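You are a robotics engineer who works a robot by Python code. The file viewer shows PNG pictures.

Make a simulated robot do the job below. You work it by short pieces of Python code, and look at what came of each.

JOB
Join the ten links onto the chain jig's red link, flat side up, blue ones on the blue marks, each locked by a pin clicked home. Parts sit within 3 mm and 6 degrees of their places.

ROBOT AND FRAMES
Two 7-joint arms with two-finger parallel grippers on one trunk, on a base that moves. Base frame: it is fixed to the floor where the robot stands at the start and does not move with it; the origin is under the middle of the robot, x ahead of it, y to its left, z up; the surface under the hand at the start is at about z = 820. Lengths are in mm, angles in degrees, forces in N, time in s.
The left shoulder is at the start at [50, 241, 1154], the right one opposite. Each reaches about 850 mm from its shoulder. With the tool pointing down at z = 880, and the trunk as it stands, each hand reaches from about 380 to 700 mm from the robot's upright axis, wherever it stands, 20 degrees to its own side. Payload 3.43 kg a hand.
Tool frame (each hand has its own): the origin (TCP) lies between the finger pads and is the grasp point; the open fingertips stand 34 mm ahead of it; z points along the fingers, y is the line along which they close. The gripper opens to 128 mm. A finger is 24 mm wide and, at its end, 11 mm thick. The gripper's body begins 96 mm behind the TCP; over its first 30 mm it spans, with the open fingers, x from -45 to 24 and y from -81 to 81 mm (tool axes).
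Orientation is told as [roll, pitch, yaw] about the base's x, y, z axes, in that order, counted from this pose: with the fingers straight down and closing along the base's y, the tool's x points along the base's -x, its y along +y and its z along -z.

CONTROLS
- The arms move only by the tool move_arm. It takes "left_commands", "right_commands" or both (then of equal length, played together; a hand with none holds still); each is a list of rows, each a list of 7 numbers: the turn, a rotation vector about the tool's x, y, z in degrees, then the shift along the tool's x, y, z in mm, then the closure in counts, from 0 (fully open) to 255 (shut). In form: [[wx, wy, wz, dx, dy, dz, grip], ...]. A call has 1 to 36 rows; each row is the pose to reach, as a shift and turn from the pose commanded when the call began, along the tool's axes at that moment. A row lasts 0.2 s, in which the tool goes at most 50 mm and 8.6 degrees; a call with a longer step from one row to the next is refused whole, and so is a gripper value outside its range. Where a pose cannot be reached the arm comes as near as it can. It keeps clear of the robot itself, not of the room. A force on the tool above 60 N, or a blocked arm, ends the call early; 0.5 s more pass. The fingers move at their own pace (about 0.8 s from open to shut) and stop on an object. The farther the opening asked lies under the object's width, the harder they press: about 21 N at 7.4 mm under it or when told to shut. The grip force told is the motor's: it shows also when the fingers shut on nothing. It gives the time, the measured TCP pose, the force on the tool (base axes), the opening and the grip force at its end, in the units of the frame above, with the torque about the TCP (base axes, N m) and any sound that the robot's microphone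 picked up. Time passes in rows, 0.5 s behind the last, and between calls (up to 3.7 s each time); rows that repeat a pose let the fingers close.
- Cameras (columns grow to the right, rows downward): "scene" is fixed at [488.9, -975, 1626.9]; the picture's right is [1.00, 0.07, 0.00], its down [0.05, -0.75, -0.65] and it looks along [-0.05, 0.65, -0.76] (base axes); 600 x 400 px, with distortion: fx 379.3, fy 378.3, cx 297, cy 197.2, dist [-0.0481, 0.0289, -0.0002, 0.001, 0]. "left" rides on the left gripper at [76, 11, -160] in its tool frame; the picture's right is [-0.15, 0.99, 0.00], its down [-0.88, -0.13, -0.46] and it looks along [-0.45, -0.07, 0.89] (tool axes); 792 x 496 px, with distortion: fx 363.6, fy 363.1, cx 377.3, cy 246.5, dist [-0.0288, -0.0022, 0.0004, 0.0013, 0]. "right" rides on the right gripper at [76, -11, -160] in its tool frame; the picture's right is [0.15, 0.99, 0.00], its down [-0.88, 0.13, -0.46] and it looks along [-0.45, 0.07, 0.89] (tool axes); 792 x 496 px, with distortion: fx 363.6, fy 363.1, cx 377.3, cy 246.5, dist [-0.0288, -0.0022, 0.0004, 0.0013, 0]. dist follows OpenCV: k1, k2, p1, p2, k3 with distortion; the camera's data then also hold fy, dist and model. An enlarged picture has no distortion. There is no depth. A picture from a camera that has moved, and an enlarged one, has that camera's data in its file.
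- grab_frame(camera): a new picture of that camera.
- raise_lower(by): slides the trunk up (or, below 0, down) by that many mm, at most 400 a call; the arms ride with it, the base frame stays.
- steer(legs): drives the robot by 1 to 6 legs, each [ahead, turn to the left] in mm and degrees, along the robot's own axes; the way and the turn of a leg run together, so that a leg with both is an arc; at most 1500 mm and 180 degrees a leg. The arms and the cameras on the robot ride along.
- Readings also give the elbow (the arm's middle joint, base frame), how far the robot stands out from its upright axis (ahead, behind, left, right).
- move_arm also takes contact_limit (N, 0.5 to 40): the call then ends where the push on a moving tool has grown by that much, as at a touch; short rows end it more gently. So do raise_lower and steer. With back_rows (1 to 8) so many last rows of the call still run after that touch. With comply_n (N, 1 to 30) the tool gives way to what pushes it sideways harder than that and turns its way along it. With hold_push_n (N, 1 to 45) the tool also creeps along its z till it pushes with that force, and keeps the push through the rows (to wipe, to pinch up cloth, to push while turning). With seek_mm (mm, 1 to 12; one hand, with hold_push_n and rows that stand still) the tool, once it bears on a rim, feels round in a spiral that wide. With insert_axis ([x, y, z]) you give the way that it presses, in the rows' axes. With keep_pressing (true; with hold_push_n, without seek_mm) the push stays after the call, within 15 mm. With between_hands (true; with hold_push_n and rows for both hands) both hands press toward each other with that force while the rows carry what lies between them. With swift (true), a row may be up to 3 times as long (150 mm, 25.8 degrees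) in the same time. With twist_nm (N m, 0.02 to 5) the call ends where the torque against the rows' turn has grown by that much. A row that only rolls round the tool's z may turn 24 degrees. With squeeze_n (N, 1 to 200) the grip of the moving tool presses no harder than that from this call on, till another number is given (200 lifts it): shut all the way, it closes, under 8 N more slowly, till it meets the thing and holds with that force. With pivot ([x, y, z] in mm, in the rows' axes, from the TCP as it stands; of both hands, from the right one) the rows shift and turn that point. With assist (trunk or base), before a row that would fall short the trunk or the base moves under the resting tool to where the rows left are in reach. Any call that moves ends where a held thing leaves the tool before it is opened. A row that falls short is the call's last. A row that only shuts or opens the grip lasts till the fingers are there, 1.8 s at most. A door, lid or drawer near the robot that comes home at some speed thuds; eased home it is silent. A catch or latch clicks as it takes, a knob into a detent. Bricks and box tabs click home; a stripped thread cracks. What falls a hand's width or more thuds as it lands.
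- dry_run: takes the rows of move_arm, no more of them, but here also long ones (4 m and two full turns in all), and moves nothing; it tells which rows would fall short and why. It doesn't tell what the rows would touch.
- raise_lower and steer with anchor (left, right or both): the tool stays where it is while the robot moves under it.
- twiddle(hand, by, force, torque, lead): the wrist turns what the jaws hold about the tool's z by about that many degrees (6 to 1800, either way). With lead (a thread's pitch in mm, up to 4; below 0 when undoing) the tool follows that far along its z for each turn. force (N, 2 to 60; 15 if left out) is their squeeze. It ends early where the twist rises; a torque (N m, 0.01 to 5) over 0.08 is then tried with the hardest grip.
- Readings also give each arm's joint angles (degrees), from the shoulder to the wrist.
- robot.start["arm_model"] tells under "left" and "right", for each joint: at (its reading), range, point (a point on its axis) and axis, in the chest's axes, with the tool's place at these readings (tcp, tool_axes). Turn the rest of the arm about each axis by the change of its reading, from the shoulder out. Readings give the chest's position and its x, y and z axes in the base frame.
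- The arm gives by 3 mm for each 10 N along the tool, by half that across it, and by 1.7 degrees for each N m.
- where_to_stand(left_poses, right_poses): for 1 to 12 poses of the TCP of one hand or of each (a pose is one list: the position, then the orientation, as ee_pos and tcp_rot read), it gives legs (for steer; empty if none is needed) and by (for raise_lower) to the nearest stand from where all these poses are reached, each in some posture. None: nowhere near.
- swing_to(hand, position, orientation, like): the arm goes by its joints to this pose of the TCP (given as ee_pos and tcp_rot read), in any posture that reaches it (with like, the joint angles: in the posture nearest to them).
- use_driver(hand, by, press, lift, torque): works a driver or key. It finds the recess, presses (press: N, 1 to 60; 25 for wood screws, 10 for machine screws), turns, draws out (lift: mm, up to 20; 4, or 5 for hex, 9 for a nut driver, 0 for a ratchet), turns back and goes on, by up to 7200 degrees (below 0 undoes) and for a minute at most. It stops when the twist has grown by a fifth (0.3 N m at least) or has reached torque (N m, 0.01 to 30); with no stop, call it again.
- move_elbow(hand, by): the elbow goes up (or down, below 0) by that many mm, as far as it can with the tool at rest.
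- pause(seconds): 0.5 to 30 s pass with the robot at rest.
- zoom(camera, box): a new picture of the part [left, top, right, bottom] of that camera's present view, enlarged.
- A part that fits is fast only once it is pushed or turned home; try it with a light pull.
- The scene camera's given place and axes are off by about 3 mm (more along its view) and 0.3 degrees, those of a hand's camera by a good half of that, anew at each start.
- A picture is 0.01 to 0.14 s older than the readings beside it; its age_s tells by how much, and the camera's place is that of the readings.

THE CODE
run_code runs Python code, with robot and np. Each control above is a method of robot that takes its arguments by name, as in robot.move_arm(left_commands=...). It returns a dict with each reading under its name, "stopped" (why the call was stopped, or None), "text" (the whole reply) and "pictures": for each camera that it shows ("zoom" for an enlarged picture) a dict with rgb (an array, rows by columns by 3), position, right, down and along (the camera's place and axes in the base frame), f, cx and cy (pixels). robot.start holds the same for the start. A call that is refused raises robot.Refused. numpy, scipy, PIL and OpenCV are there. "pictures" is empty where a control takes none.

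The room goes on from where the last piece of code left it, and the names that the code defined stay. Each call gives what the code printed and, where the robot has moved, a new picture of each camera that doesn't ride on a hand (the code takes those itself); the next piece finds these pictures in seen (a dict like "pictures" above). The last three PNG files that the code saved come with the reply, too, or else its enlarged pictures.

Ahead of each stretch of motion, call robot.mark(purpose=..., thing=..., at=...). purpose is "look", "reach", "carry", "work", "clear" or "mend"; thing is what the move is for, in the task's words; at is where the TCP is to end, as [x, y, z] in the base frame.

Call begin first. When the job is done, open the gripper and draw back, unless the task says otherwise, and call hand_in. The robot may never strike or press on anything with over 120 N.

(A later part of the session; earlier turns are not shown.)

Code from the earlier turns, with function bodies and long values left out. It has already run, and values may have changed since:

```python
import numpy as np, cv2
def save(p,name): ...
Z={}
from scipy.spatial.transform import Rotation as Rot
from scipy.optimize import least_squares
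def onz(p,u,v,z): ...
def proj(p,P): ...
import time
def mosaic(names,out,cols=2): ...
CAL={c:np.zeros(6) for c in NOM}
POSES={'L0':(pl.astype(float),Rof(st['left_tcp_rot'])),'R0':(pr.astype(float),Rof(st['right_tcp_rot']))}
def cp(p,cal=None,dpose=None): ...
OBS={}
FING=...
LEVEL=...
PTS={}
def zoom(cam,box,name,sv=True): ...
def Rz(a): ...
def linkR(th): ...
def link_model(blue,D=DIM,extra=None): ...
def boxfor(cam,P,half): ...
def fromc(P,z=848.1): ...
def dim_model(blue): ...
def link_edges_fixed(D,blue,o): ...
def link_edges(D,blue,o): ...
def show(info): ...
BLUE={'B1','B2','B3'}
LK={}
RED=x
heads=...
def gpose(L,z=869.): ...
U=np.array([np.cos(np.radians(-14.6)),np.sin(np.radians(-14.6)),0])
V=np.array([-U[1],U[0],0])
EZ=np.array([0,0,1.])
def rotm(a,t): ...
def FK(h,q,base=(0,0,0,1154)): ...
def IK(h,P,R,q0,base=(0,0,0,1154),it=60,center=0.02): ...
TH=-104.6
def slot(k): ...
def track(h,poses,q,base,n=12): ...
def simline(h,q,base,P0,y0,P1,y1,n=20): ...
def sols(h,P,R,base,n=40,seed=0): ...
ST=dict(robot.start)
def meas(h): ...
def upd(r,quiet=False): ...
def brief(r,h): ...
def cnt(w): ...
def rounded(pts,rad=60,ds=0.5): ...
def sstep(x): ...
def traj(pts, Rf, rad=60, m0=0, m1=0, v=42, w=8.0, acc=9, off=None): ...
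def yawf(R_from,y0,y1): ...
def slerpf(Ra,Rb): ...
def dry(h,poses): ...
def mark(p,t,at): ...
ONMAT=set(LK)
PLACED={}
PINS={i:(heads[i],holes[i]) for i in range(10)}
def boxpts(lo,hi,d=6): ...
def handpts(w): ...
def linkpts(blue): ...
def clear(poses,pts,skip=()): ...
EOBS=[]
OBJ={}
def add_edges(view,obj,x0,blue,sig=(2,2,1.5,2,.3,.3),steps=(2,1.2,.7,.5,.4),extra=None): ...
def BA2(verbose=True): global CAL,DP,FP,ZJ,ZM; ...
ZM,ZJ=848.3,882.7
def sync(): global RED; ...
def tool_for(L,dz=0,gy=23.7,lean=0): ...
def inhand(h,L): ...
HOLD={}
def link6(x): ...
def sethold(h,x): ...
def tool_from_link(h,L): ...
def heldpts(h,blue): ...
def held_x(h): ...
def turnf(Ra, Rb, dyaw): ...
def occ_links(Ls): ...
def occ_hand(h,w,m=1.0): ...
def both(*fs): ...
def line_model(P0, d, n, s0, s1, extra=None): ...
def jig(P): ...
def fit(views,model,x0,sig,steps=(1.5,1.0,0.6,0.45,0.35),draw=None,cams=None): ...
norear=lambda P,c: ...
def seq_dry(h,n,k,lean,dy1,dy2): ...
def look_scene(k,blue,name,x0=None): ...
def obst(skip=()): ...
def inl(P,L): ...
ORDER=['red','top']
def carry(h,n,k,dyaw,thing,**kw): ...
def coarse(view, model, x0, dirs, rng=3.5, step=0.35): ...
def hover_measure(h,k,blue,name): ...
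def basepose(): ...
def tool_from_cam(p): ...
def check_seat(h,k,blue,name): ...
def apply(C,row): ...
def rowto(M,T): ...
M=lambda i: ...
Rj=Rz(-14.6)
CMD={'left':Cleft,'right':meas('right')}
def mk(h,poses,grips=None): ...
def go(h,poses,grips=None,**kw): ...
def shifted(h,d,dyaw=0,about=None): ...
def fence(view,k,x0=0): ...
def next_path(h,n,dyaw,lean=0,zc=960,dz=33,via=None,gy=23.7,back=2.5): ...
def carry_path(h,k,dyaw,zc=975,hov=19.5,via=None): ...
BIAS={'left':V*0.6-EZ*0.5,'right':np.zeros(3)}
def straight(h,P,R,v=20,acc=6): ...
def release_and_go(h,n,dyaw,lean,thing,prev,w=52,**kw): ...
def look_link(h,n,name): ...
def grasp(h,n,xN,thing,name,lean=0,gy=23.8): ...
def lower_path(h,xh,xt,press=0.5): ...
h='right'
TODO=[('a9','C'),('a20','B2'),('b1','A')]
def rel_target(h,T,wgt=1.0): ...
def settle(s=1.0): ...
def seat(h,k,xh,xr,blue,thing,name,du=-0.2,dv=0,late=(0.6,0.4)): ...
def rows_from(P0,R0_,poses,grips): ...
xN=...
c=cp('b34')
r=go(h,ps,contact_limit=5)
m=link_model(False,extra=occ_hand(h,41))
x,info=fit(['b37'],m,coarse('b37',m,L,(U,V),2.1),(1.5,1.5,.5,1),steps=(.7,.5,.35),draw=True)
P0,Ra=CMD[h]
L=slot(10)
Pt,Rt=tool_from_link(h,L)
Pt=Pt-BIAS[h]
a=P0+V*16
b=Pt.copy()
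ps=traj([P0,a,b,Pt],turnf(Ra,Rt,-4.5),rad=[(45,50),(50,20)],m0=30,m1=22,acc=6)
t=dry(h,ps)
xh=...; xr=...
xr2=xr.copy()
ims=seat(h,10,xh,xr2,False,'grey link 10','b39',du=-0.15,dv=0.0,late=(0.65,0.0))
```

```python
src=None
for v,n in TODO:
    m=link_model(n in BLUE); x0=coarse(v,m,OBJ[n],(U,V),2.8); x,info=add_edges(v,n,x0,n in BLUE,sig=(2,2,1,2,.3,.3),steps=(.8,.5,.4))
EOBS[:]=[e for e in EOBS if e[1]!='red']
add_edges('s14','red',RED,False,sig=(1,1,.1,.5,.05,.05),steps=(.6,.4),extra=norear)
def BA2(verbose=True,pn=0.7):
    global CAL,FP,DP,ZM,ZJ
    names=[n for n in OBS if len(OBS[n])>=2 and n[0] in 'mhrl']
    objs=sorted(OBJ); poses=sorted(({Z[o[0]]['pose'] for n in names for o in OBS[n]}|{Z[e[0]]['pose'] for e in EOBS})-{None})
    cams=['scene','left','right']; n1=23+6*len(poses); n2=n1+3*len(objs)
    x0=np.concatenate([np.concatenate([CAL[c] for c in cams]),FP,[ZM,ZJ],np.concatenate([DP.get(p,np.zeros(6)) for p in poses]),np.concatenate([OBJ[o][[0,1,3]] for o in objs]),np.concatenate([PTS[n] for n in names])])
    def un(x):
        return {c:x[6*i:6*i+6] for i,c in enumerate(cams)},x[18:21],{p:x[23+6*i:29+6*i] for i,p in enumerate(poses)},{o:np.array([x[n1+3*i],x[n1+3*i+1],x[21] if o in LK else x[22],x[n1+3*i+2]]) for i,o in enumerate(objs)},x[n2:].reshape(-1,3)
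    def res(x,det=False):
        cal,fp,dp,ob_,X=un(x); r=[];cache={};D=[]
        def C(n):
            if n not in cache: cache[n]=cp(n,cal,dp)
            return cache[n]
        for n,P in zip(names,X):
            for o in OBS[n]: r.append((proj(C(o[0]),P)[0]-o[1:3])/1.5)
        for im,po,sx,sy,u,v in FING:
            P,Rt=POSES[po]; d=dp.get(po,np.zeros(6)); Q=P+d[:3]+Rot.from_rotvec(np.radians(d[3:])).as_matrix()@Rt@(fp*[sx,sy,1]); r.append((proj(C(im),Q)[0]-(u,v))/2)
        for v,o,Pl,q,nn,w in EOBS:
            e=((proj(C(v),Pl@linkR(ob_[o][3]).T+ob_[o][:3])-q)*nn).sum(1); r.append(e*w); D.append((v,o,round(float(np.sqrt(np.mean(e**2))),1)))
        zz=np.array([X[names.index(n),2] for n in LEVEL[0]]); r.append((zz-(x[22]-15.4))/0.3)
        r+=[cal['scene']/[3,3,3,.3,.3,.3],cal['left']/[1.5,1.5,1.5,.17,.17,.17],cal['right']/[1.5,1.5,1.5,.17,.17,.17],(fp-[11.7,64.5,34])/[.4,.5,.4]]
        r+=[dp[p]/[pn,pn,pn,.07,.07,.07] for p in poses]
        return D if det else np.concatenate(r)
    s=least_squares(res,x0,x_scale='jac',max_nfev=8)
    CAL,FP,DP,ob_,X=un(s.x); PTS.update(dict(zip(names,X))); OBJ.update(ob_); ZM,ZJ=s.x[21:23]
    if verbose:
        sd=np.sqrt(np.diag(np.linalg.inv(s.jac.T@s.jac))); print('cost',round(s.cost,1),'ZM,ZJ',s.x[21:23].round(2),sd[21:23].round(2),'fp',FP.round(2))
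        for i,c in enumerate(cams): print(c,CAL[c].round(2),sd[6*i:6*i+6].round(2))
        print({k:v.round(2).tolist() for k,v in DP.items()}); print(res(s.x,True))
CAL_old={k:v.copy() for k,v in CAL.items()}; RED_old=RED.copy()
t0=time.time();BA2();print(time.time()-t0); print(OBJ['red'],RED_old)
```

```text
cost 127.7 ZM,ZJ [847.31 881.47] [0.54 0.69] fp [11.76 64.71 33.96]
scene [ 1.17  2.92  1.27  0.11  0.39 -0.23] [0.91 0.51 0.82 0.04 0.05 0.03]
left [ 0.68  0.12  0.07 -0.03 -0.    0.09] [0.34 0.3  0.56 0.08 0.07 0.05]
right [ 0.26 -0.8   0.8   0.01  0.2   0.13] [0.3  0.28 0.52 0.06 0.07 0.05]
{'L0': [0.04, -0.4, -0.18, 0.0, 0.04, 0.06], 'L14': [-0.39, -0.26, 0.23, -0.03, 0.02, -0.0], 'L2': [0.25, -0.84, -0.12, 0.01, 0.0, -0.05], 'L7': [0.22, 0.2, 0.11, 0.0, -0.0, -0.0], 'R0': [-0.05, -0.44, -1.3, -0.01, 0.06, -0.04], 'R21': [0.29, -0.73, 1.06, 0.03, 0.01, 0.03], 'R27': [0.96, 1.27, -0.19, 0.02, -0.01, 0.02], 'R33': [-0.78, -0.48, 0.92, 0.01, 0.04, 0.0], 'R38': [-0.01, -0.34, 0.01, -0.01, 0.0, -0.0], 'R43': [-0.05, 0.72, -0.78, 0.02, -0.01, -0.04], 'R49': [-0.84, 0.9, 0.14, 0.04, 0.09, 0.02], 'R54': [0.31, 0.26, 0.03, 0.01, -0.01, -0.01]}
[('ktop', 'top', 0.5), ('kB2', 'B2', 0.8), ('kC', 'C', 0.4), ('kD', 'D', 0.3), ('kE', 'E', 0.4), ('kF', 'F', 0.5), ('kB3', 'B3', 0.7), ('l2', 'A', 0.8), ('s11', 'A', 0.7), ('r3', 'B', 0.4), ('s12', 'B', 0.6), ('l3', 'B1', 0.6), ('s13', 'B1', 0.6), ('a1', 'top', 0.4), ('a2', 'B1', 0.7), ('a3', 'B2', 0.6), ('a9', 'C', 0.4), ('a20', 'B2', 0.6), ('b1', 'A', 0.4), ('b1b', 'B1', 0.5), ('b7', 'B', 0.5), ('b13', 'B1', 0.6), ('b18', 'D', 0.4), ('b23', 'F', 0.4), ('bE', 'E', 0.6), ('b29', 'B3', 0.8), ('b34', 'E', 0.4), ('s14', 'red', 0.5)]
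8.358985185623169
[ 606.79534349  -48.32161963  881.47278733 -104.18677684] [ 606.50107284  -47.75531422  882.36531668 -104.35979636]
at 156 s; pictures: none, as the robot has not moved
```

```python
AT=45.
def Rins(a=None,roll=0):
    a=np.radians(AT if a is None else a); z=U*np.cos(a)-EZ*np.sin(a); x=U*np.sin(a)+EZ*np.cos(a)
    return Rot.from_rotvec(U*np.radians(roll)).as_matrix()@np.stack([x,np.cross(z,x),z],1)
def Rpick(az,a=None):
    a=np.radians(AT if a is None else a); H=Rz(az)@U; z=H*np.sin(a)-EZ*np.cos(a); x=-H*np.cos(a)-EZ*np.sin(a); return np.stack([x,np.cross(z,x),z],1)
def dpin(a=None): a=np.radians(AT if a is None else a); return np.array([np.sin(a),0,np.cos(a)])
def headoff(a=None,cover=3.5): return np.array([11.8,0,34])-cover*dpin(a)
def hole(k): return RED[:3]-V*(38.1*k-19.05)-U*41.1-EZ*7.6
def drive(b,d,t):
    th=np.radians(b[2]); tt=np.radians(t)
    if abs(t)<1e-6: return (b[0]+d*np.cos(th),b[1]+d*np.sin(th),b[2],b[3])
    r=d/tt; return (b[0]+r*(np.sin(th+tt)-np.sin(th)),b[1]-r*(np.cos(th+tt)-np.cos(th)),b[2]+t,b[3])
b0=basepose(); print(b0)
def simpath(q,b,A,B,n=10):
    f=slerpf(A[1],B[1]); Q=[];E=0
    for s in np.linspace(0,1,n+1)[1:]:
        q,e,a,pts=IK('right',A[0]+(B[0]-A[0])*s+EZ*60*np.sin(np.pi*s),f(s),q,b,it=10,center=0.01); Q.append(q); E=max(E,e,a)
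    return np.array(Q),E,pts
for d,t,az in [(-150,0,-60),(-180,0,-60),(-150,0,-45),(-120,0,-75)]:
    b=drive(b0,d,t); sh=FK('right',[0]*7,b)[3][1]; print('---',d,t,az,'shoulder uv',(Rj.T@sh).round(0))
    q=np.array(ST['right_joint angles']); cur=(CMD['right'][0]+np.array(b[:2]+(0,))-np.array(b0[:2]+(0,))+EZ*80,CMD['right'][1]); q=IK('right',*cur,q,b,center=0)[0]
    for i,k in [(7,1),(0,5),(9,6),(3,10)]:
        R=Rpick(az); A=(heads[i]-EZ*5-R@headoff(),R); Q,E,pts=simpath(q,b,cur,A); q=Q[-1]; print('pick',i,q.round(0),round(E,1),'elbow',pts[3].round(0),'j6max',Q[:,5].max().round(0),'j7',Q[:,6].min().round(0),Q[:,6].max().round(0))
        R=Rins(); B=(hole(k)-U*93-R@headoff(),R); Q,E,pts=simpath(q,b,A,B); q=Q[-1]; print('  ins',k,q.round(0),round(E,1),'elbow',pts[3].round(0),'j6max',Q[:,5].max().round(0),'j4max',Q[:,3].max().round(0)); cur=B
```

```text
(110.8, -8.8, -9.4, 1158.3)
--- -150 0 -60 shoulder uv [  32. -230. 1158.]
pick 7 [  99.   41. -116.   66. -122.   77.  -81.] 0.0 elbow [ 183. -458. 1187.] j6max 98.0 j7 -81.0 -55.0
  ins 1 [  81.    3. -101.  104. -144.   96.  108.] 0.0 elbow [ 275. -280. 1107.] j6max 96.0 j4max 110.0
pick 0 [ 112.   67. -125.  117. -130.   93.  -63.] 0.0 elbow [  55. -527. 1200.] j6max 96.0 j7 -63.0 94.0
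  ins 5 [  82.   33. -104.  127. -151.   91.  105.] 0.0 elbow [ 212. -424. 1115.] j6max 96.0 j4max 130.0
pick 9 [ 100.   44. -119.   64. -120.   72.  -85.] 0.0 elbow [ 168. -470. 1191.] j6max 83.0 j7 -85.0 85.0
  ins 6 [  78.   42. -101.  131. -154.   89.  101.] 0.0 elbow [ 177. -459. 1105.] j6max 89.0 j4max 131.0
pick 3 [ 105.   76. -115.  115. -135.   91.  -73.] 0.0 elbow [  14. -538. 1173.] j6max 95.0 j7 -73.0 82.0
  ins 10 [  80.   77. -104.  137. -156.   65.   85.] 0.0 elbow [  11. -538. 1137.] j6max 94.0 j4max 137.0
--- -180 0 -60 shoulder uv [   2. -233. 1158.]
pick 7 [  96.   35. -115.   54. -119.   74.  -86.] 0.0 elbow [ 178. -428. 1179.] j6max 97.0 j7 -86.0 -56.0
  ins 1 [  81.    4. -100.   98. -144.   91.  104.] 0.0 elbow [ 245. -277. 1107.] j6max 91.0 j4max 103.0
pick 0 [ 111.   62. -125.  110. -128.   90.  -64.] 0.0 elbow [  49. -514. 1205.] j6max 94.0 j7 -64.0 89.0
  ins 5 [  82.   33. -102.  122. -150.   87.  101.] 0.0 elbow [ 182. -419. 1115.] j6max 94.0 j4max 124.0
pick 9 [  97.   38. -118.   51. -117.   69.  -91.] 0.0 elbow [ 166. -441. 1181.] j6max 82.0 j7 -91.0 81.0
  ins 6 [  79.   41.  -99.  126. -152.   85.   97.] 0.0 elbow [ 150. -452. 1107.] j6max 85.0 j4max 126.0
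pick 3 [ 105.   71. -117.  108. -133.   88.  -73.] 0.0 elbow [  11. -528. 1181.] j6max 93.0 j7 -73.0 78.0
  ins 10 [  79.   73. -101.  132. -153.   64.   83.] 0.0 elbow [   0. -530. 1134.] j6max 91.0 j4max 132.0
--- -150 0 -45 shoulder uv [  32. -230. 1158.]
pick 7 [  99.   51. -113.   78. -128.   69.  -90.] 0.0 elbow [ 141. -490. 1185.] j6max 96.0 j7 -90.0 -57.0
  ins 1 [  77.    4.  -97.  104. -147.   98.  105.] 0.0 elbow [ 271. -282. 1088.] j6max 98.0 j4max 111.0
pick 0 [ 112.   78. -123.  124. -138.   85.  -78.] 0.0 elbow [   1. -539. 1178.] j6max 95.0 j7 -78.0 91.0
  ins 5 [  79.   33. -101.  127. -152.   92.  103.] 0.0 elbow [ 208. -425. 1104.] j6max 92.0 j4max 131.0
pick 9 [ 102.   54. -118.   75. -125.   63.  -95.] 0.0 elbow [ 124. -500. 1190.] j6max 85.0 j7 -95.0 83.0
  ins 6 [  76.   42.  -98.  131. -154.   90.   99.] 0.0 elbow [ 173. -459. 1096.] j6max 90.0 j4max 131.0
pick 3 [ 101.   86. -110.  121. -140.   80.  -88.] 0.0 elbow [ -39. -541. 1159.] j6max 89.0 j7 -88.0 80.0
  ins 10 [  78.   77. -103.  137. -156.   65.   85.] 0.0 elbow [  10. -538. 1136.] j6max 86.0 j4max 137.0
--- -120 0 -75 shoulder uv [  62. -227. 1158.]
pick 7 [  99.   36. -117.   61. -117.   86.  -71.] 0.0 elbow [ 229. -445. 1189.] j6max 100.0 j7 -71.0 -54.0
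  ins 1 [  85.    2. -105.  108. -141.   97.  115.] 0.0 elbow [ 309. -275. 1125.] j6max 97.0 j4max 114.0
pick 0 [ 113.   62. -126.  114. -121.  101.  -49.] 0.0 elbow [ 108. -523. 1209.] j6max 102.0 j7 -49.0 102.0
  ins 5 [  85.   31. -108.  133. -150.   94.  112.] 0.0 elbow [ 248. -423. 1126.] j6max 102.0 j4max 135.0
pick 9 [ 100.   40. -122.   59. -115.   81.  -75.] 0.0 elbow [ 215. -459. 1193.] j6max 89.0 j7 -75.0 92.0
  ins 6 [  81.   41. -105.  137. -154.   93.  106.] 0.0 elbow [ 210. -462. 1113.] j6max 93.0 j4max 137.0
pick 3 [ 107.   71. -118.  112. -128.  100.  -59.] 0.0 elbow [  67. -538. 1183.] j6max 102.0 j7 -59.0 88.0
  ins 10 [  82.   80. -109.  143. -160.   66.   88.] 0.0 elbow [  22. -545. 1142.] j6max 101.0 j4max 143.0
at 156 s; pictures: none, as the robot has not moved
```

```python
RED=OBJ['red'].copy(); RED[3]=TH
PD=dict(rh=6.0,lh=10.0,rs=3.0,L=90.0,ch=0.35)
def perp(d):
    a=np.cross(d,EZ if abs(d[2])<0.8 else U); a/=np.linalg.norm(a); return a,np.cross(d,a)
def pin_edges(P,d,o,D,smax,tip=False):
    # P: centre of the head's back face, d: toward the tip
    w=o-P; wa=w@d; wr=w-wa*d; dist=np.linalg.norm(wr); e1=wr/dist; e2=np.cross(d,e1); Ps=[];Ts=[]
    def sil(r,s0,s1,n):
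        a=np.arccos(r/dist)
        for sg in (1,-1):
            q=r*(np.cos(a)*e1+sg*np.sin(a)*e2); s=np.linspace(s0,s1,n); Ps.append(P+q+s[:,None]*d); Ts.append(np.tile(d,(n,1)))
    def arc(r,s,a0,a1,n):
        a=np.radians(np.linspace(a0,a1,n))[:,None]; Ps.append(P+s*d+r*(np.cos(a)*e1+np.sin(a)*e2)); Ts.append(-np.sin(a)*e1+np.cos(a)*e2)
    sil(D['rh'],1.5,D['lh']-1.5,7); sil(D['rs'],D['lh']+2,smax,26); c=D['ch']
    back=(105,255) if wa<0 else (-75,75); front=(-78,78) if wa<D['lh'] else (105,255)
    arc(D['rh']-c,c,*back,14); arc(D['rh']-c*0.6,D['lh']-c*0.6,*front,14)
    if tip: arc(D.get('rt',2.0),D['L'],*((-60,60) if wa<D['L'] else (120,240)),8)
    return np.concatenate(Ps),np.concatenate(Ts)
def pin_occ(Q,o,P,d,D,m=0.25):
    r=o-Q; r/=np.linalg.norm(r,axis=1)[:,None]; t=np.concatenate([np.arange(0,12,0.5),np.arange(12,120,1.5)]); W=Q[:,None]+r[:,None]*t[None,:,None]-P
    s=W@d; rr=np.linalg.norm(W-s[...,None]*d,axis=-1)
    return (((s>m+D['ch'])&(s<D['lh']-m-D['ch'])&(rr<D['rh']-m))|((s>1)&(s<D['L']-3)&(rr<D['rs']-m))).any(1)
def pdir(x,d0):
    a,b=perp(d0); d=d0+np.radians(x[3])*a+np.radians(x[4])*b; return d/np.linalg.norm(d)
def pin_model(d0,smax,extra=None,keys=(),tip=False):
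    def m(x,c,full):
        D=dict(PD); D.update(dict(zip(keys,x[5:]))); d=pdir(x,d0); P,T=pin_edges(x[:3],d,c['position'],D,smax,tip); vis=None
        if full:
            vis=~pin_occ(P,c['position'],x[:3],d,D)
            if extra: vis&=~extra(P,c)
        return P,T,vis
    return m
c16=cp('s16');c17=cp('s17'); ZH=ZM+74.7; ZR=ZM+19.3
heads=[onz(c16,*uv,ZH) for uv in [(224,56),(366,99),(506,141),(152,194),(294,239),(437,292)]]+[onz(c17,*uv,ZH) for uv in [(313,92),(447,133),(258,221),(402,273)]]
holes=[onz(c16,*uv,ZR) for uv in [(239,152),(370,193),(504,235),(174,288),(309,332),(447,377)]]+[onz(c17,*uv,ZR) for uv in [(304,174),(433,215),(256,309),(389,351)]]
def tilt_of(d,d0):
    a,b=perp(d0); d=d/(d@d0); return [np.degrees(d@a),np.degrees(d@b)]
ims=[]
for i,vs in [(0,['s16','r7']),(3,['s16','r7']),(4,['s16','r7']),(7,['s17','bP']),(6,['s17','bP'])]:
    cams=[cp(v,None,DP) for v in vs]
    x,info=fit(vs,pin_model(-EZ,50,keys=('rh','lh','rs')),list(heads[i])+tilt_of(holes[i]-heads[i],-EZ)+[6,10,3],[1,1,1,1,1,.3,1,.2],steps=(1.2,.8,.5,.35),draw=True,cams=cams); print(i,x.round(2),heads[i].round(1),show(info))
    if i in (0,7): ims+=info['ims']
mosaic(ims,'m1.png')
```

```text
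0 [ 343.64 -544.27  922.54    0.79   -0.48    6.     11.08    2.77] [ 344.  -543.3  922. ] {'n': 170, 'inl': 0.98, 'med': 0.24}
3 [ 330.64 -592.24  922.53    0.84   -0.97    5.99   11.26    2.87] [ 330.8 -591.4  922. ] {'n': 172, 'inl': 0.98, 'med': 0.4}
4 [ 374.24 -603.38  922.46    1.39   -1.03    5.98   11.      2.76] [ 374.5 -602.7  922. ] {'n': 170, 'inl': 0.99, 'med': 0.23}
7 [ 519.7  -589.9   922.23    0.1     1.21    5.95   11.12    2.81] [ 519.4 -589.3  922. ] {'n': 172, 'inl': 0.99, 'med': 0.14}
6 [ 476.24 -578.52  922.19    0.16    1.35    5.99   10.96    2.8 ] [ 476.1 -577.9  922. ] {'n': 160, 'inl': 0.94, 'med': 0.23}
at 156 s; pictures: m1.png
```

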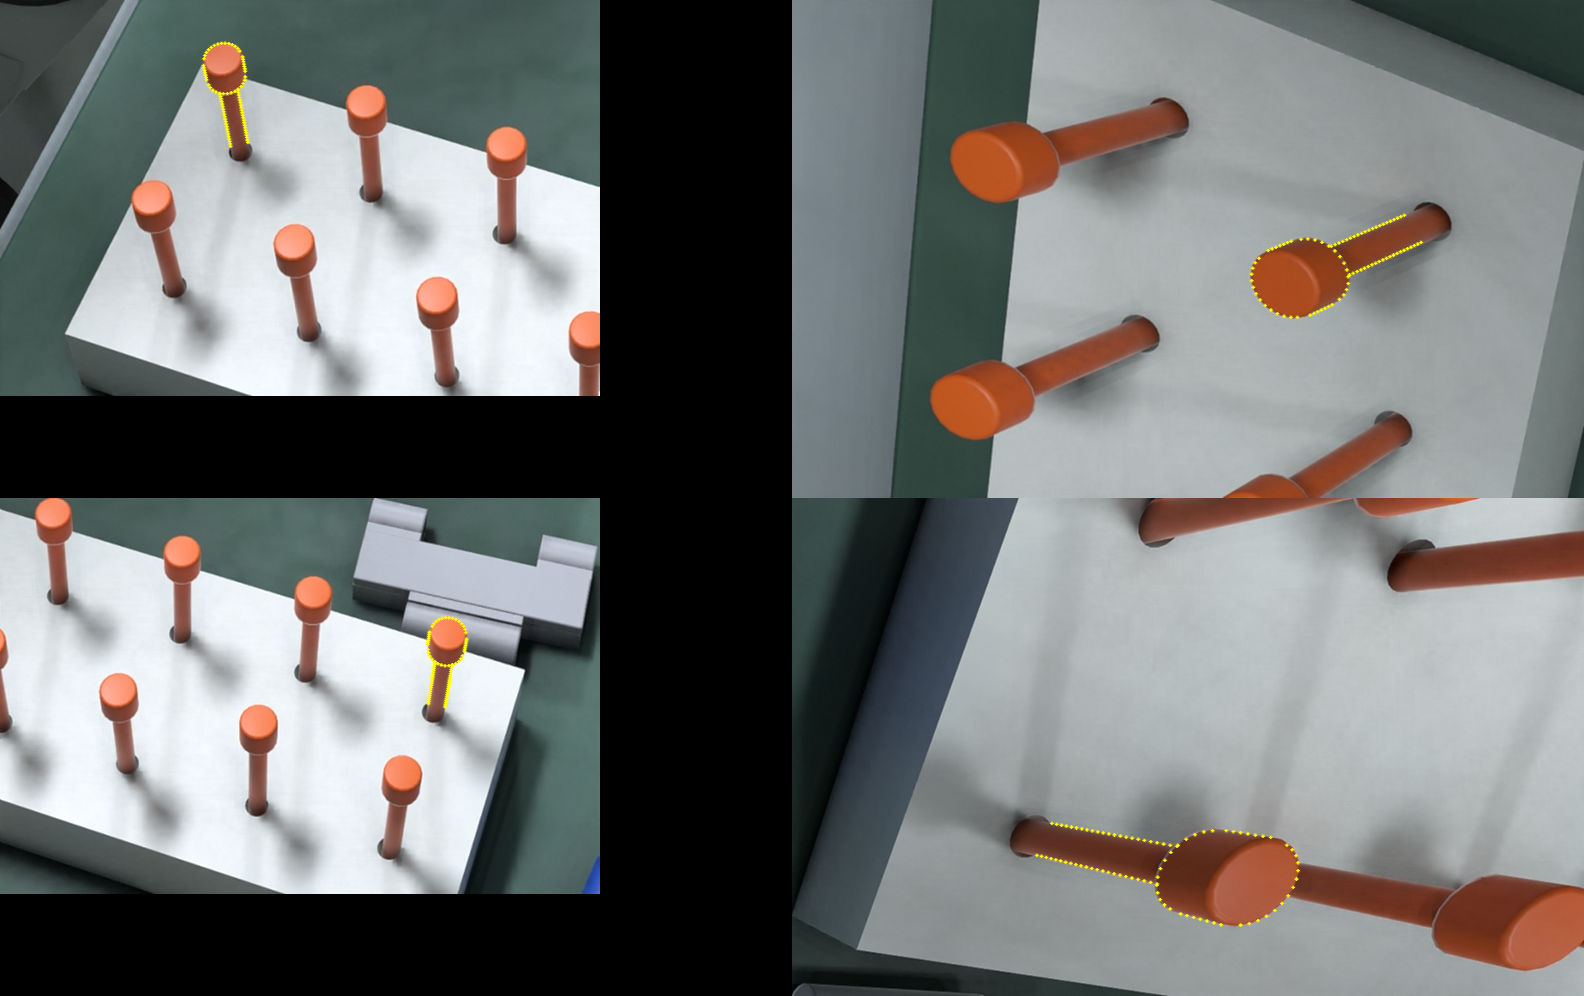

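```python
PD.update(lh=11.05,rs=2.8); ZH=922.35
PINX={}
for i in range(10):
    v='s16' if i<6 else 's17'; c=cp(v); P0_=heads[i]+(heads[i]-c['position'])*(ZH-heads[i][2])/(heads[i][2]-c['position'][2])
    x,info=fit([v],pin_model(-EZ,50),list(P0_)+tilt_of(holes[i]-EZ*25-heads[i],-EZ),[1,1,.02,.4,.4],steps=(1.0,.7,.5,.35)); PINX[i]=x
    PINS[i]=(x[:3],holes[i]); print(i,x.round(2),(Rj.T@pdir(x,-EZ)*57.3).round(1),show(info))
AZ=-60
def pick_pose(i,dz=0,cover=4.0,x=None):
    x=PINX[i] if x is None else x; R=Rpick(AZ); hc=x[:3]+pdir(x,-EZ)*5.5
    return hc-R@headoff(None,cover)+EZ*dz,R
b0=basepose(); b1=drive(b0,-180,0); dB=np.array([b1[0]-b0[0],b1[1]-b0[1],0])
P0,Ra=CMD[h]; Pt,Rt=pick_pose(0,50); Pt=Pt-dB; a=P0-V*4; a[2]=Pt[2]+8
ps=traj([P0,a,Pt],slerpf(Ra,Rt),rad=[(45,80)],m0=30,acc=8); print(len(ps),clear(ps,handpts(49))); t=dry(h,ps); print(t)
print(clear([(Pt+dB*s,Rt) for s in np.linspace(0,1,9)],handpts(26)))
if 'short' not in t:
    mark('clear','grey link 10',Pt); go(h,[CMD[h]],[cnt(50)])
    go(h,ps,[cnt(50) if P[2]<945 else cnt(26) for P,R in ps])
    mark('reach','pin 1',pick_pose(0)[0]); r=upd(robot.steer(legs=[[-180,0]]))
```

```text
0 [ 343.76 -544.09  922.35    0.78   -0.12] [  0.1  -0.8 -57.3] {'n': 86, 'inl': 1.0, 'med': 0.26}
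1 [ 389.06 -555.58  922.35    0.98    1.01] [ -1.   -1.  -57.3] {'n': 86, 'inl': 0.98, 'med': 0.19}
2 [ 432.6  -566.68  922.35    1.27    0.95] [ -1.   -1.3 -57.3] {'n': 86, 'inl': 0.98, 'med': 0.11}
3 [ 330.73 -592.13  922.35    0.92   -0.68] [  0.7  -0.9 -57.3] {'n': 86, 'inl': 0.98, 'med': 0.24}
4 [ 374.35 -603.28  922.35    1.06   -0.57] [  0.6  -1.1 -57.3] {'n': 84, 'inl': 1.0, 'med': 0.15}
5 [ 417.5  -616.94  922.35   -0.41   -0.34] [  0.3   0.4 -57.3] {'n': 83, 'inl': 0.99, 'med': 0.14}
6 [ 476.23 -578.33  922.35    0.54    1.26] [ -1.3  -0.5 -57.3] {'n': 84, 'inl': 0.99, 'med': 0.2}
7 [ 519.67 -589.76  922.35    0.73    1.04] [ -1.   -0.7 -57.3] {'n': 84, 'inl': 0.99, 'med': 0.16}
8 [ 462.06 -624.2   922.35    2.45   -0.38] [  0.4  -2.5 -57.2] {'n': 84, 'inl': 1.0, 'med': 0.12}
9 [ 507.17 -637.86  922.35    0.8     1.12] [ -1.1  -0.8 -57.3] {'n': 82, 'inl': 1.0, 'med': 0.14}
13 2E 6E 26E 48E 63E 74fence 79pin6 67pin6 58pin6 48pin6 41pin6 40pin6 40pin6
every row is in reach
41pin7 40pin6 40pin6 40pin2 40pin2 40pin1 40pin1 40pin0 40pin0
right t 156.5 pos [505.8, -438.5, 902.6] rot [0.0, -0.1, -104.5] F [-0.8, 0.8, -0.1] M [0.0, 0.03, 0.02] w 49.9 g 0.0 q [100.5, 63.7, -106.8, 98.8, -86.5, 82.2, -50.7] stopped None ["right joints allow a turn about the tool's z of: [220.0, -120.0]", 'stops so far: 1']
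   meas-target uvz [ 0.4   1.62 -1.52] [-0.18  0.01 -0.02]
right t 159.5 pos [517.4, -560.2, 995.2] rot [0.1, -44.9, -74.7] F [-0.1, 0.1, -0.8] M [0.0, 0.02, -0.01] w 25.9 g 0.1 q [115.3, 64.0, -119.4, 110.5, -124.3, 95.6, -70.2] stopped None ["right joints allow a turn about the tool's z of: [250.0, -110.0]", 'stops so far: 1']
   meas-target uvz [ 0.67 -1.66 -0.04] [ 0.12 -0.01 -0.03]
clock: 161.3
left_ee_pos: [323.6, 350.9, 1001.1]
left_tcp_rot: [0.0, 0.1, -129.9]
left_wrist_force: [0.2, -0.1, 0.7]
left_moment: [-0.01, -0.01, 0.0]
left_gripper_width: 51.8
left_grasp_force: 0.1
left_joint angles: [117.6, 86.7, -101.7, 122.8, -80.1, 102.4, 96.4]
left_elbow: [108.1, 548.3, 1166.0]
right_ee_pos: [340.8, -529.4, 995.4]
right_tcp_rot: [0.1, -44.9, -74.7]
right_wrist_force: [-0.5, 0.0, 0.5]
right_moment: [0.0, 0.01, -0.04]
right_gripper_width: 25.9
right_grasp_force: 0.0
right_joint angles: [115.3, 64.0, -119.4, 110.5, -124.3, 95.6, -70.1]
right_elbow: [37.4, -517.3, 1212.4]
trunk travel left (down, up): [-326.0, 75.0]
robot x, y, heading: [-67.4, 19.4, -9.1]
stands out: [529.0, 280.0, 612.0, 582.0]
chest position: [-66.7, 19.8, 1154.6]
chest axes: [[0.9868, -0.1622, 0.0004], [0.1622, 0.9868, 0.0], [-0.0004, 0.0, 1.0]]
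stops so far: 1
at 161 s; pictures: scene
```

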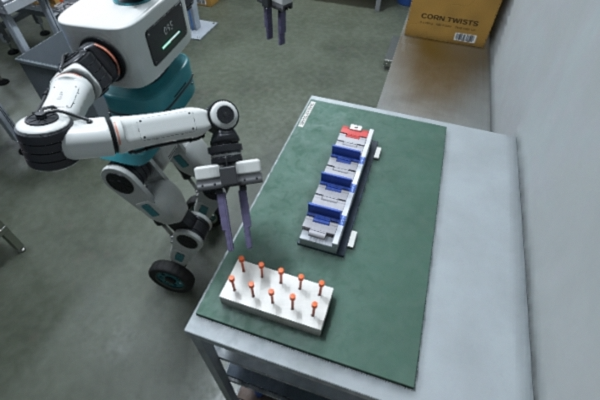

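```python
CMD['right']=(CMD['right'][0]+np.array([-177.1,29.9,0]),CMD['right'][1]); CMD['left']=meas('left')
ROW={0:RED.copy()}; ISB={k:k in (3,6,9) for k in range(11)}
def survey(tag,ks=range(1,11),extra=None):
    ims=[]
    for k in ks:
        nm='%s_%d'%(tag,k); zoom('scene',boxfor('scene',slot(k)[:3]+[0,0,5],48),nm,False)
        ex=[occ_links([(slot(j),ISB[j]) for j in (k-1,k+1,k+2) if 0<=j<=10])]+([extra] if extra else [])
        x,info=fit([nm],link_model(ISB[k],extra=both(*ex)),ROW.get(k,slot(k)),(1,1,.02,.5),steps=(.8,.55,.4),draw=True); ROW[k]=x; ims+=info['ims']
        print(k,jig(x)+[0,38.1*k,0],(x[3]-TH).round(2),show(info))
    return ims
ims=survey('row'); mosaic(ims[:9],'m1.png',3)
for n,k in zip(ORDER[1:],range(1,11)): PLACED[n]=ROW[k]
save(robot.grab_frame(camera=h)['pictures'][h],'full.png')
zoom(h,boxfor(h,PINX[0][:3]+[0,0,-8],50),'c1')
```

```text
1 [-0.12  0.27  0.  ] 0.13 {'n': 121, 'inl': 0.95, 'med': 0.56}
2 [0.35 0.55 0.  ] 0.05 {'n': 83, 'inl': 0.92, 'med': 0.45}
3 [-0.2   0.53  0.  ] -0.07 {'n': 133, 'inl': 0.88, 'med': 0.53}
4 [0.33 0.6  0.  ] 0.44 {'n': 124, 'inl': 0.94, 'med': 0.33}
5 [ 0.06 -0.1   0.  ] 0.11 {'n': 91, 'inl': 0.92, 'med': 0.33}
6 [0.41 0.39 0.  ] 0.19 {'n': 131, 'inl': 0.82, 'med': 0.76}
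7 [0.39 0.75 0.  ] 0.13 {'n': 124, 'inl': 0.95, 'med': 0.4}
8 [0.38 0.42 0.  ] 0.16 {'n': 95, 'inl': 0.94, 'med': 0.42}
9 [0.11 1.06 0.  ] 0.41 {'n': 135, 'inl': 0.84, 'med': 0.58}
10 [0.47 0.66 0.  ] 0.19 {'n': 155, 'inl': 0.94, 'med': 0.45}
at 161 s; pictures: m1.png, full.png, c1.png
```

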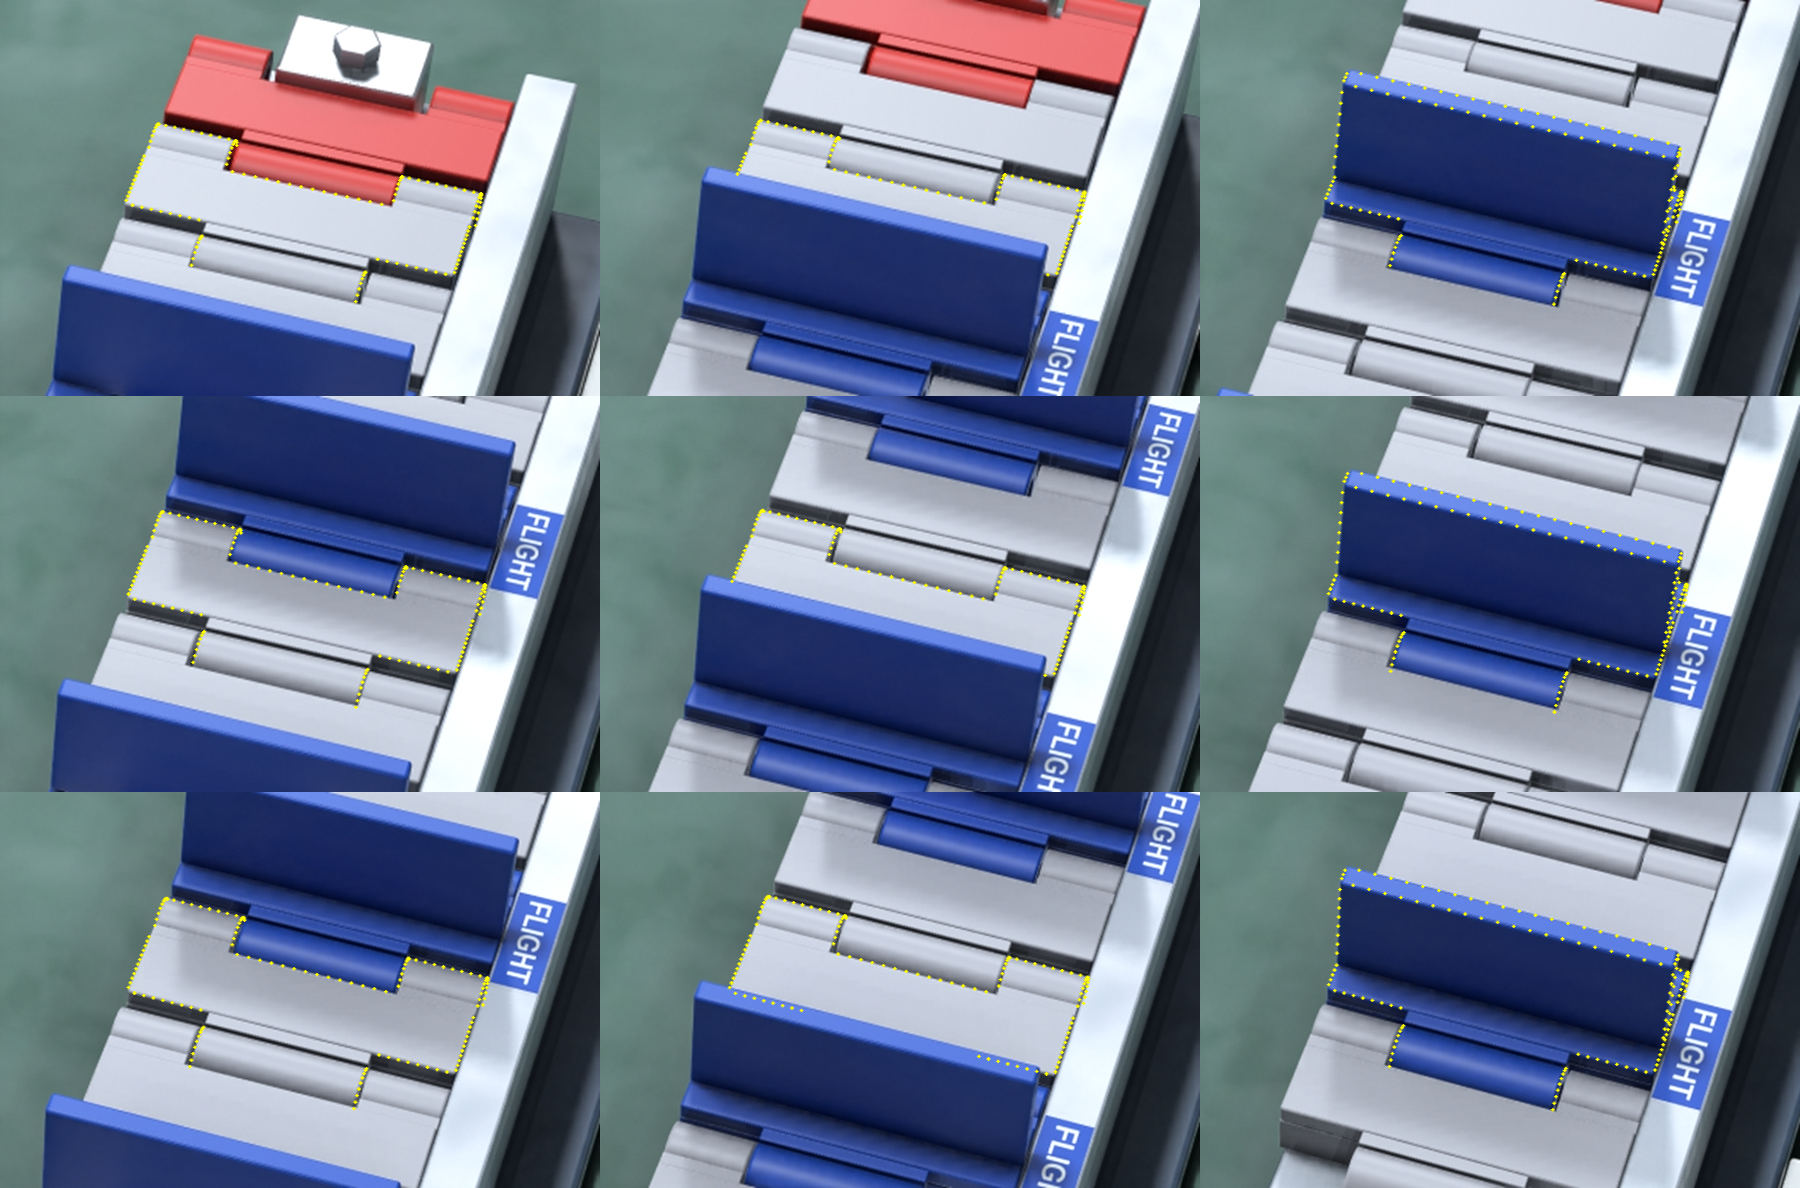

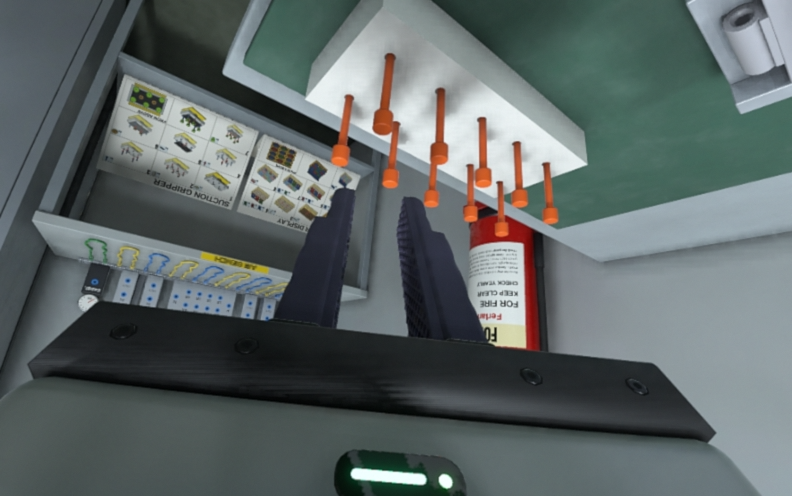

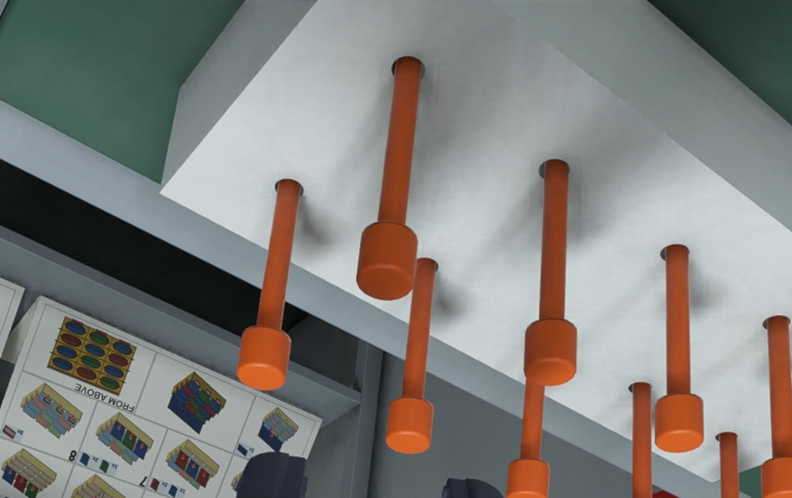

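```python
def pins_model(ids,smax=30,extra=None):
    def m(x,c,full):
        Ps=[];Ts=[];Vs=[]
        for i in ids:
            p=PINX[i][:3]+x[:3]; d=pdir(PINX[i],-EZ); P,T=pin_edges(p,d,c['position'],PD,smax); sel=np.r_[0:14,14:66:4,66:len(P)]; P=P[sel];T=T[sel]; Ps.append(P);Ts.append(T)
        P=np.concatenate(Ps); T=np.concatenate(Ts); vis=None
        if full:
            vis=np.ones(len(P),bool); n=len(P)//len(ids); o=c['position']
            for jj,j in enumerate(ids):
                p=PINX[j][:3]+x[:3]; d=pdir(PINX[j],-EZ); own=np.zeros(len(P),bool); own[jj*n:(jj+1)*n]=True
                vis[own]&=~pin_occ(P[own],o,p,d,PD)
                # other pins that overlap in the picture (front or behind) spoil the edge
                r=P-o; r/=np.linalg.norm(r,axis=1)[:,None]
                for s,rad in [(2,6.8),(9,6.8)]+[(s,4.0) for s in range(13,56,3)]:
                    w=p+s*d-o; dist=np.linalg.norm(w-(r@w)[:,None]*r,axis=1); vis&=own|(dist>rad)
            if extra: vis&=~extra(P,c)
        return P,T,vis
    return m
def locate_by_pins(name,w=26):
    ids=sorted(PINS); m=pins_model(ids,extra=occ_hand(h,w)); c=cp(name)
    x0=coarse(name,m,np.zeros(3),(c['right'],c['down']),2.8,0.4)
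    x,info=fit([name],m,x0,(.8,.8,.8),steps=(.8,.55,.4,.3),draw=True)
    P,R=meas(h); true=P-x; print('hand true-meas',(Rj.T@-x).round(2),'true-cmd',(Rj.T@(true-CMD[h][0])).round(2),show(info))
    return true,info['ims']
zoom(h,[310,40,575,235],'c2',False)
true,ims=locate_by_pins('c2'); mosaic(ims,'m1.png',1)
c2=cp('c2'); c2['position']=c2['position']+true-meas(h)[0]
for i in range(10):
    v='s16' if i<6 else 's17'
    x,info=fit([v,'c2'],pin_model(-EZ,50),PINX[i],[.5,.5,.1,1,1],steps=(.6,.45,.35),cams=[cp(v),c2]); print(i,(x-PINX[i]).round(2),x[3:].round(2),show(info))
    PINX[i]=x
```

```text
hand true-meas [1.21 1.07 0.08] true-cmd [2.13 0.41 0.24] {'n': 500, 'inl': 0.95, 'med': 0.43}
0 [-0.12  0.05 -0.05 -0.22 -0.12] [ 0.56 -0.23] {'n': 176, 'inl': 0.98, 'med': 0.25}
1 [-0.11 -0.05 -0.02 -0.47 -0.04] [0.51 0.97] {'n': 178, 'inl': 0.99, 'med': 0.18}
2 [-0.05 -0.03 -0.02 -0.61  0.09] [0.66 1.04] {'n': 176, 'inl': 0.99, 'med': 0.21}
3 [ 0.07 -0.06  0.02  0.11 -0.09] [ 1.03 -0.77] {'n': 178, 'inl': 0.93, 'med': 0.31}
4 [ 0.02 -0.1   0.05 -0.07 -0.04] [ 0.99 -0.61] {'n': 176, 'inl': 0.99, 'med': 0.17}
5 [ 0.02 -0.04  0.01 -0.46  0.21] [-0.87 -0.14] {'n': 169, 'inl': 0.95, 'med': 0.27}
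6 [-0.12 -0.08 -0.   -0.11 -0.2 ] [0.43 1.06] {'n': 178, 'inl': 1.0, 'med': 0.21}
7 [ 0.01 -0.05 -0.01 -0.47  0.09] [0.26 1.13] {'n': 178, 'inl': 0.99, 'med': 0.18}
8 [-0.   -0.02 -0.01 -0.66  0.18] [ 1.79 -0.19] {'n': 178, 'inl': 0.98, 'med': 0.21}
9 [ 0.   -0.01 -0.01 -0.44  0.07] [0.36 1.19] {'n': 162, 'inl': 0.99, 'med': 0.19}
at 161 s; pictures: m1.png
```

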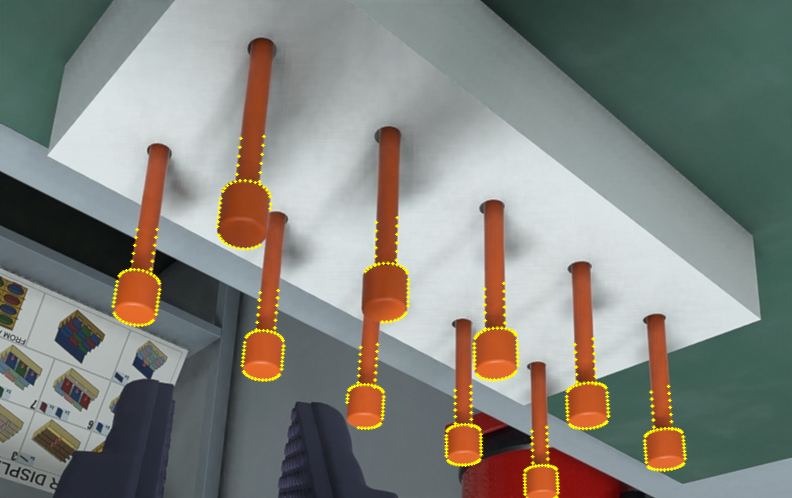

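```python
CMD['right']=(CMD['right'][0]+(true-CMD['right'][0])*0.8,CMD['right'][1])
def align(a,b):
    v=np.cross(a,b); s=np.linalg.norm(v); return np.eye(3) if s<1e-9 else Rot.from_rotvec(v/s*np.arctan2(s,a@b)).as_matrix()
COVER=4.0
def pick_pose(i,dz=0,cover=None):
    x=PINX[i]; d=pdir(x,-EZ); R=align(-EZ,d)@Rpick(AZ); hc=x[:3]+d*5.5
    return hc-R@headoff(None,COVER if cover is None else cover)-d*dz,R
def nominal_hold(): return headoff(None,COVER)-5.5*dpin(),dpin()   # back face of the head, direction (tool axes)
PH=nominal_hold()
def pinpts(PH):
    p,d=PH; a,b=perp(d); an=np.linspace(0,2*np.pi,8,endpoint=False); ring=np.cos(an)[:,None]*a+np.sin(an)[:,None]*b
    return np.concatenate([p+s*d+ring*(6 if s<12 else 2.8) for s in np.r_[0,5,11,np.arange(14,PD['L']+.1,4),PD['L']]])
def bore(k):
    # middle of the near mouth of joint k: on link k's outer knuckle
    L=ROW[k]; return L[:3]+linkR(L[3])@[41.1,-19.05,-7.6]
def ins_pose(k,gap,PH):
    # pin on the joint's axis with its tip 'gap' before the mouth
    p,d=PH; R=Rins(); R=align(R@d,U)@R; back=bore(k)-U*(gap+PD['L']); return back-R@p,R
def transfer(i,k,PH,gap=10,zc=985,lift=44,back=25):
    P0,Ra=CMD[h]; p,d=PH; H0=P0+Ra@p; dw=Ra@d; Pt,Rt=ins_pose(k,gap,PH); H1=Pt+Rt@p
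    a=H0-dw*(zc-H0[2]); b=H1-U*back; b[2]=max(zc-55,915); c=H1-U*back*0.8
    return traj([H0,a,b,c,H1],slerpf(Ra,Rt),rad=[(zc-H0[2]-lift+6,60),(110,40),(40,14)],m0=lift,m1=22,off=p,acc=7)
def heldpin(PH): return np.concatenate([handpts(12),pinpts(PH)])
print(bore(1),jig(bore(1)))
sv=CMD[h]; d1=straight(h,*pick_pose(0),v=16,acc=5); print(len(d1),clear(d1,handpts(26)))
CMD[h]=d1[-1]; ps=transfer(0,1,PH); print(len(ps),clear(ps,heldpin(PH),skip=('pin0',))); CMD[h]=sv
push=[ins_pose(1,g,PH) for g in (-30,-60,-79)]; print(clear(push,handpts(26)))
print(dry(h,d1[1::2]+[d1[-1]]+ps[1::2]+[ps[-1]]+push))
```

```text
[562.11106201 -56.1822725  873.87305466] [-41.26 -18.87  -7.6 ]
6 37pin0 28pin0 15pin0 5pin0 5pin0 5pin0
27 0rack 0rack 0rack 18rack 28rack 54mat 51mat 50mat 51mat 52mat 54mat 57mat 55B1 48B1 49B1 48B 48B 43B2 34B2 33B2 46B2 52top 45top 33top 24top 14top 10top
24mat 20top 1top
every row is in reach
at 161 s; pictures: scene
```

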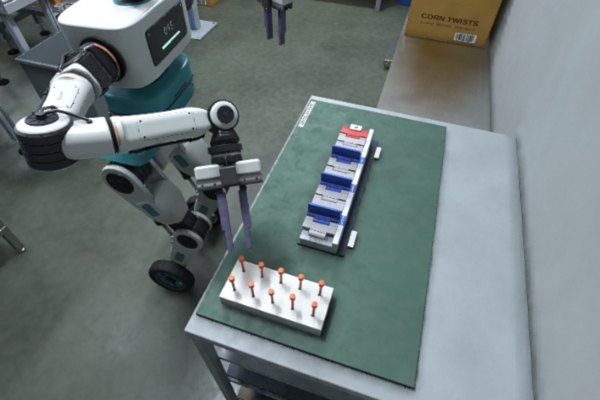

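```python
mark('reach','pin 1',d1[-1][0]); go(h,d1)
def head_in_hand(i,true):
    R=meas(h)[1]; x=PINX[i]; hc=x[:3]+pdir(x,-EZ)*5.5; q=R.T@(hc-true); e=np.array([11.8,0,34])-q; n=np.array([np.cos(np.radians(AT)),0,-np.sin(np.radians(AT))])
    return np.array([e@dpin(),e@n,e[1]]).round(2)   # corner past the head's middle, corner off the axis, sideways
zoom(h,boxfor(h,PINX[0][:3]+[15,-15,-22],52),'c3',False)
true,ims=locate_by_pins('c3'); print('corner (along, off axis, sideways)',head_in_hand(0,true))
zoom(h,boxfor(h,PINX[0][:3]+[0,0,-5],20),'c4',False); zoom('scene',boxfor('scene',PINX[0][:3],28),'c5',False); mosaic(ims+['c4','c5'],'m1.png')
```

```text
right t 162.7 pos [338.9, -528.7, 945.5] rot [-0.1, -45.4, -74.6] F [-0.9, -0.4, 0.9] M [0.0, 0.01, 0.01] w 25.9 g 0.1 q [109.0, 63.3, -121.6, 110.5, -129.1, 91.8, -64.6] stopped None ["right joints allow a turn about the tool's z of: [250.0, -110.0]", 'stops so far: 1']
   meas-target uvz [-0.51 -0.17  0.48] [ 0.18  0.09 -0.07]
hand true-meas [ 0.59  0.29 -0.93] true-cmd [ 0.08  0.12 -0.45] {'n': 249, 'inl': 0.92, 'med': 0.46}
corner (along, off axis, sideways) [4.5  0.17 0.12]
at 163 s; pictures: scene, m1.png
```

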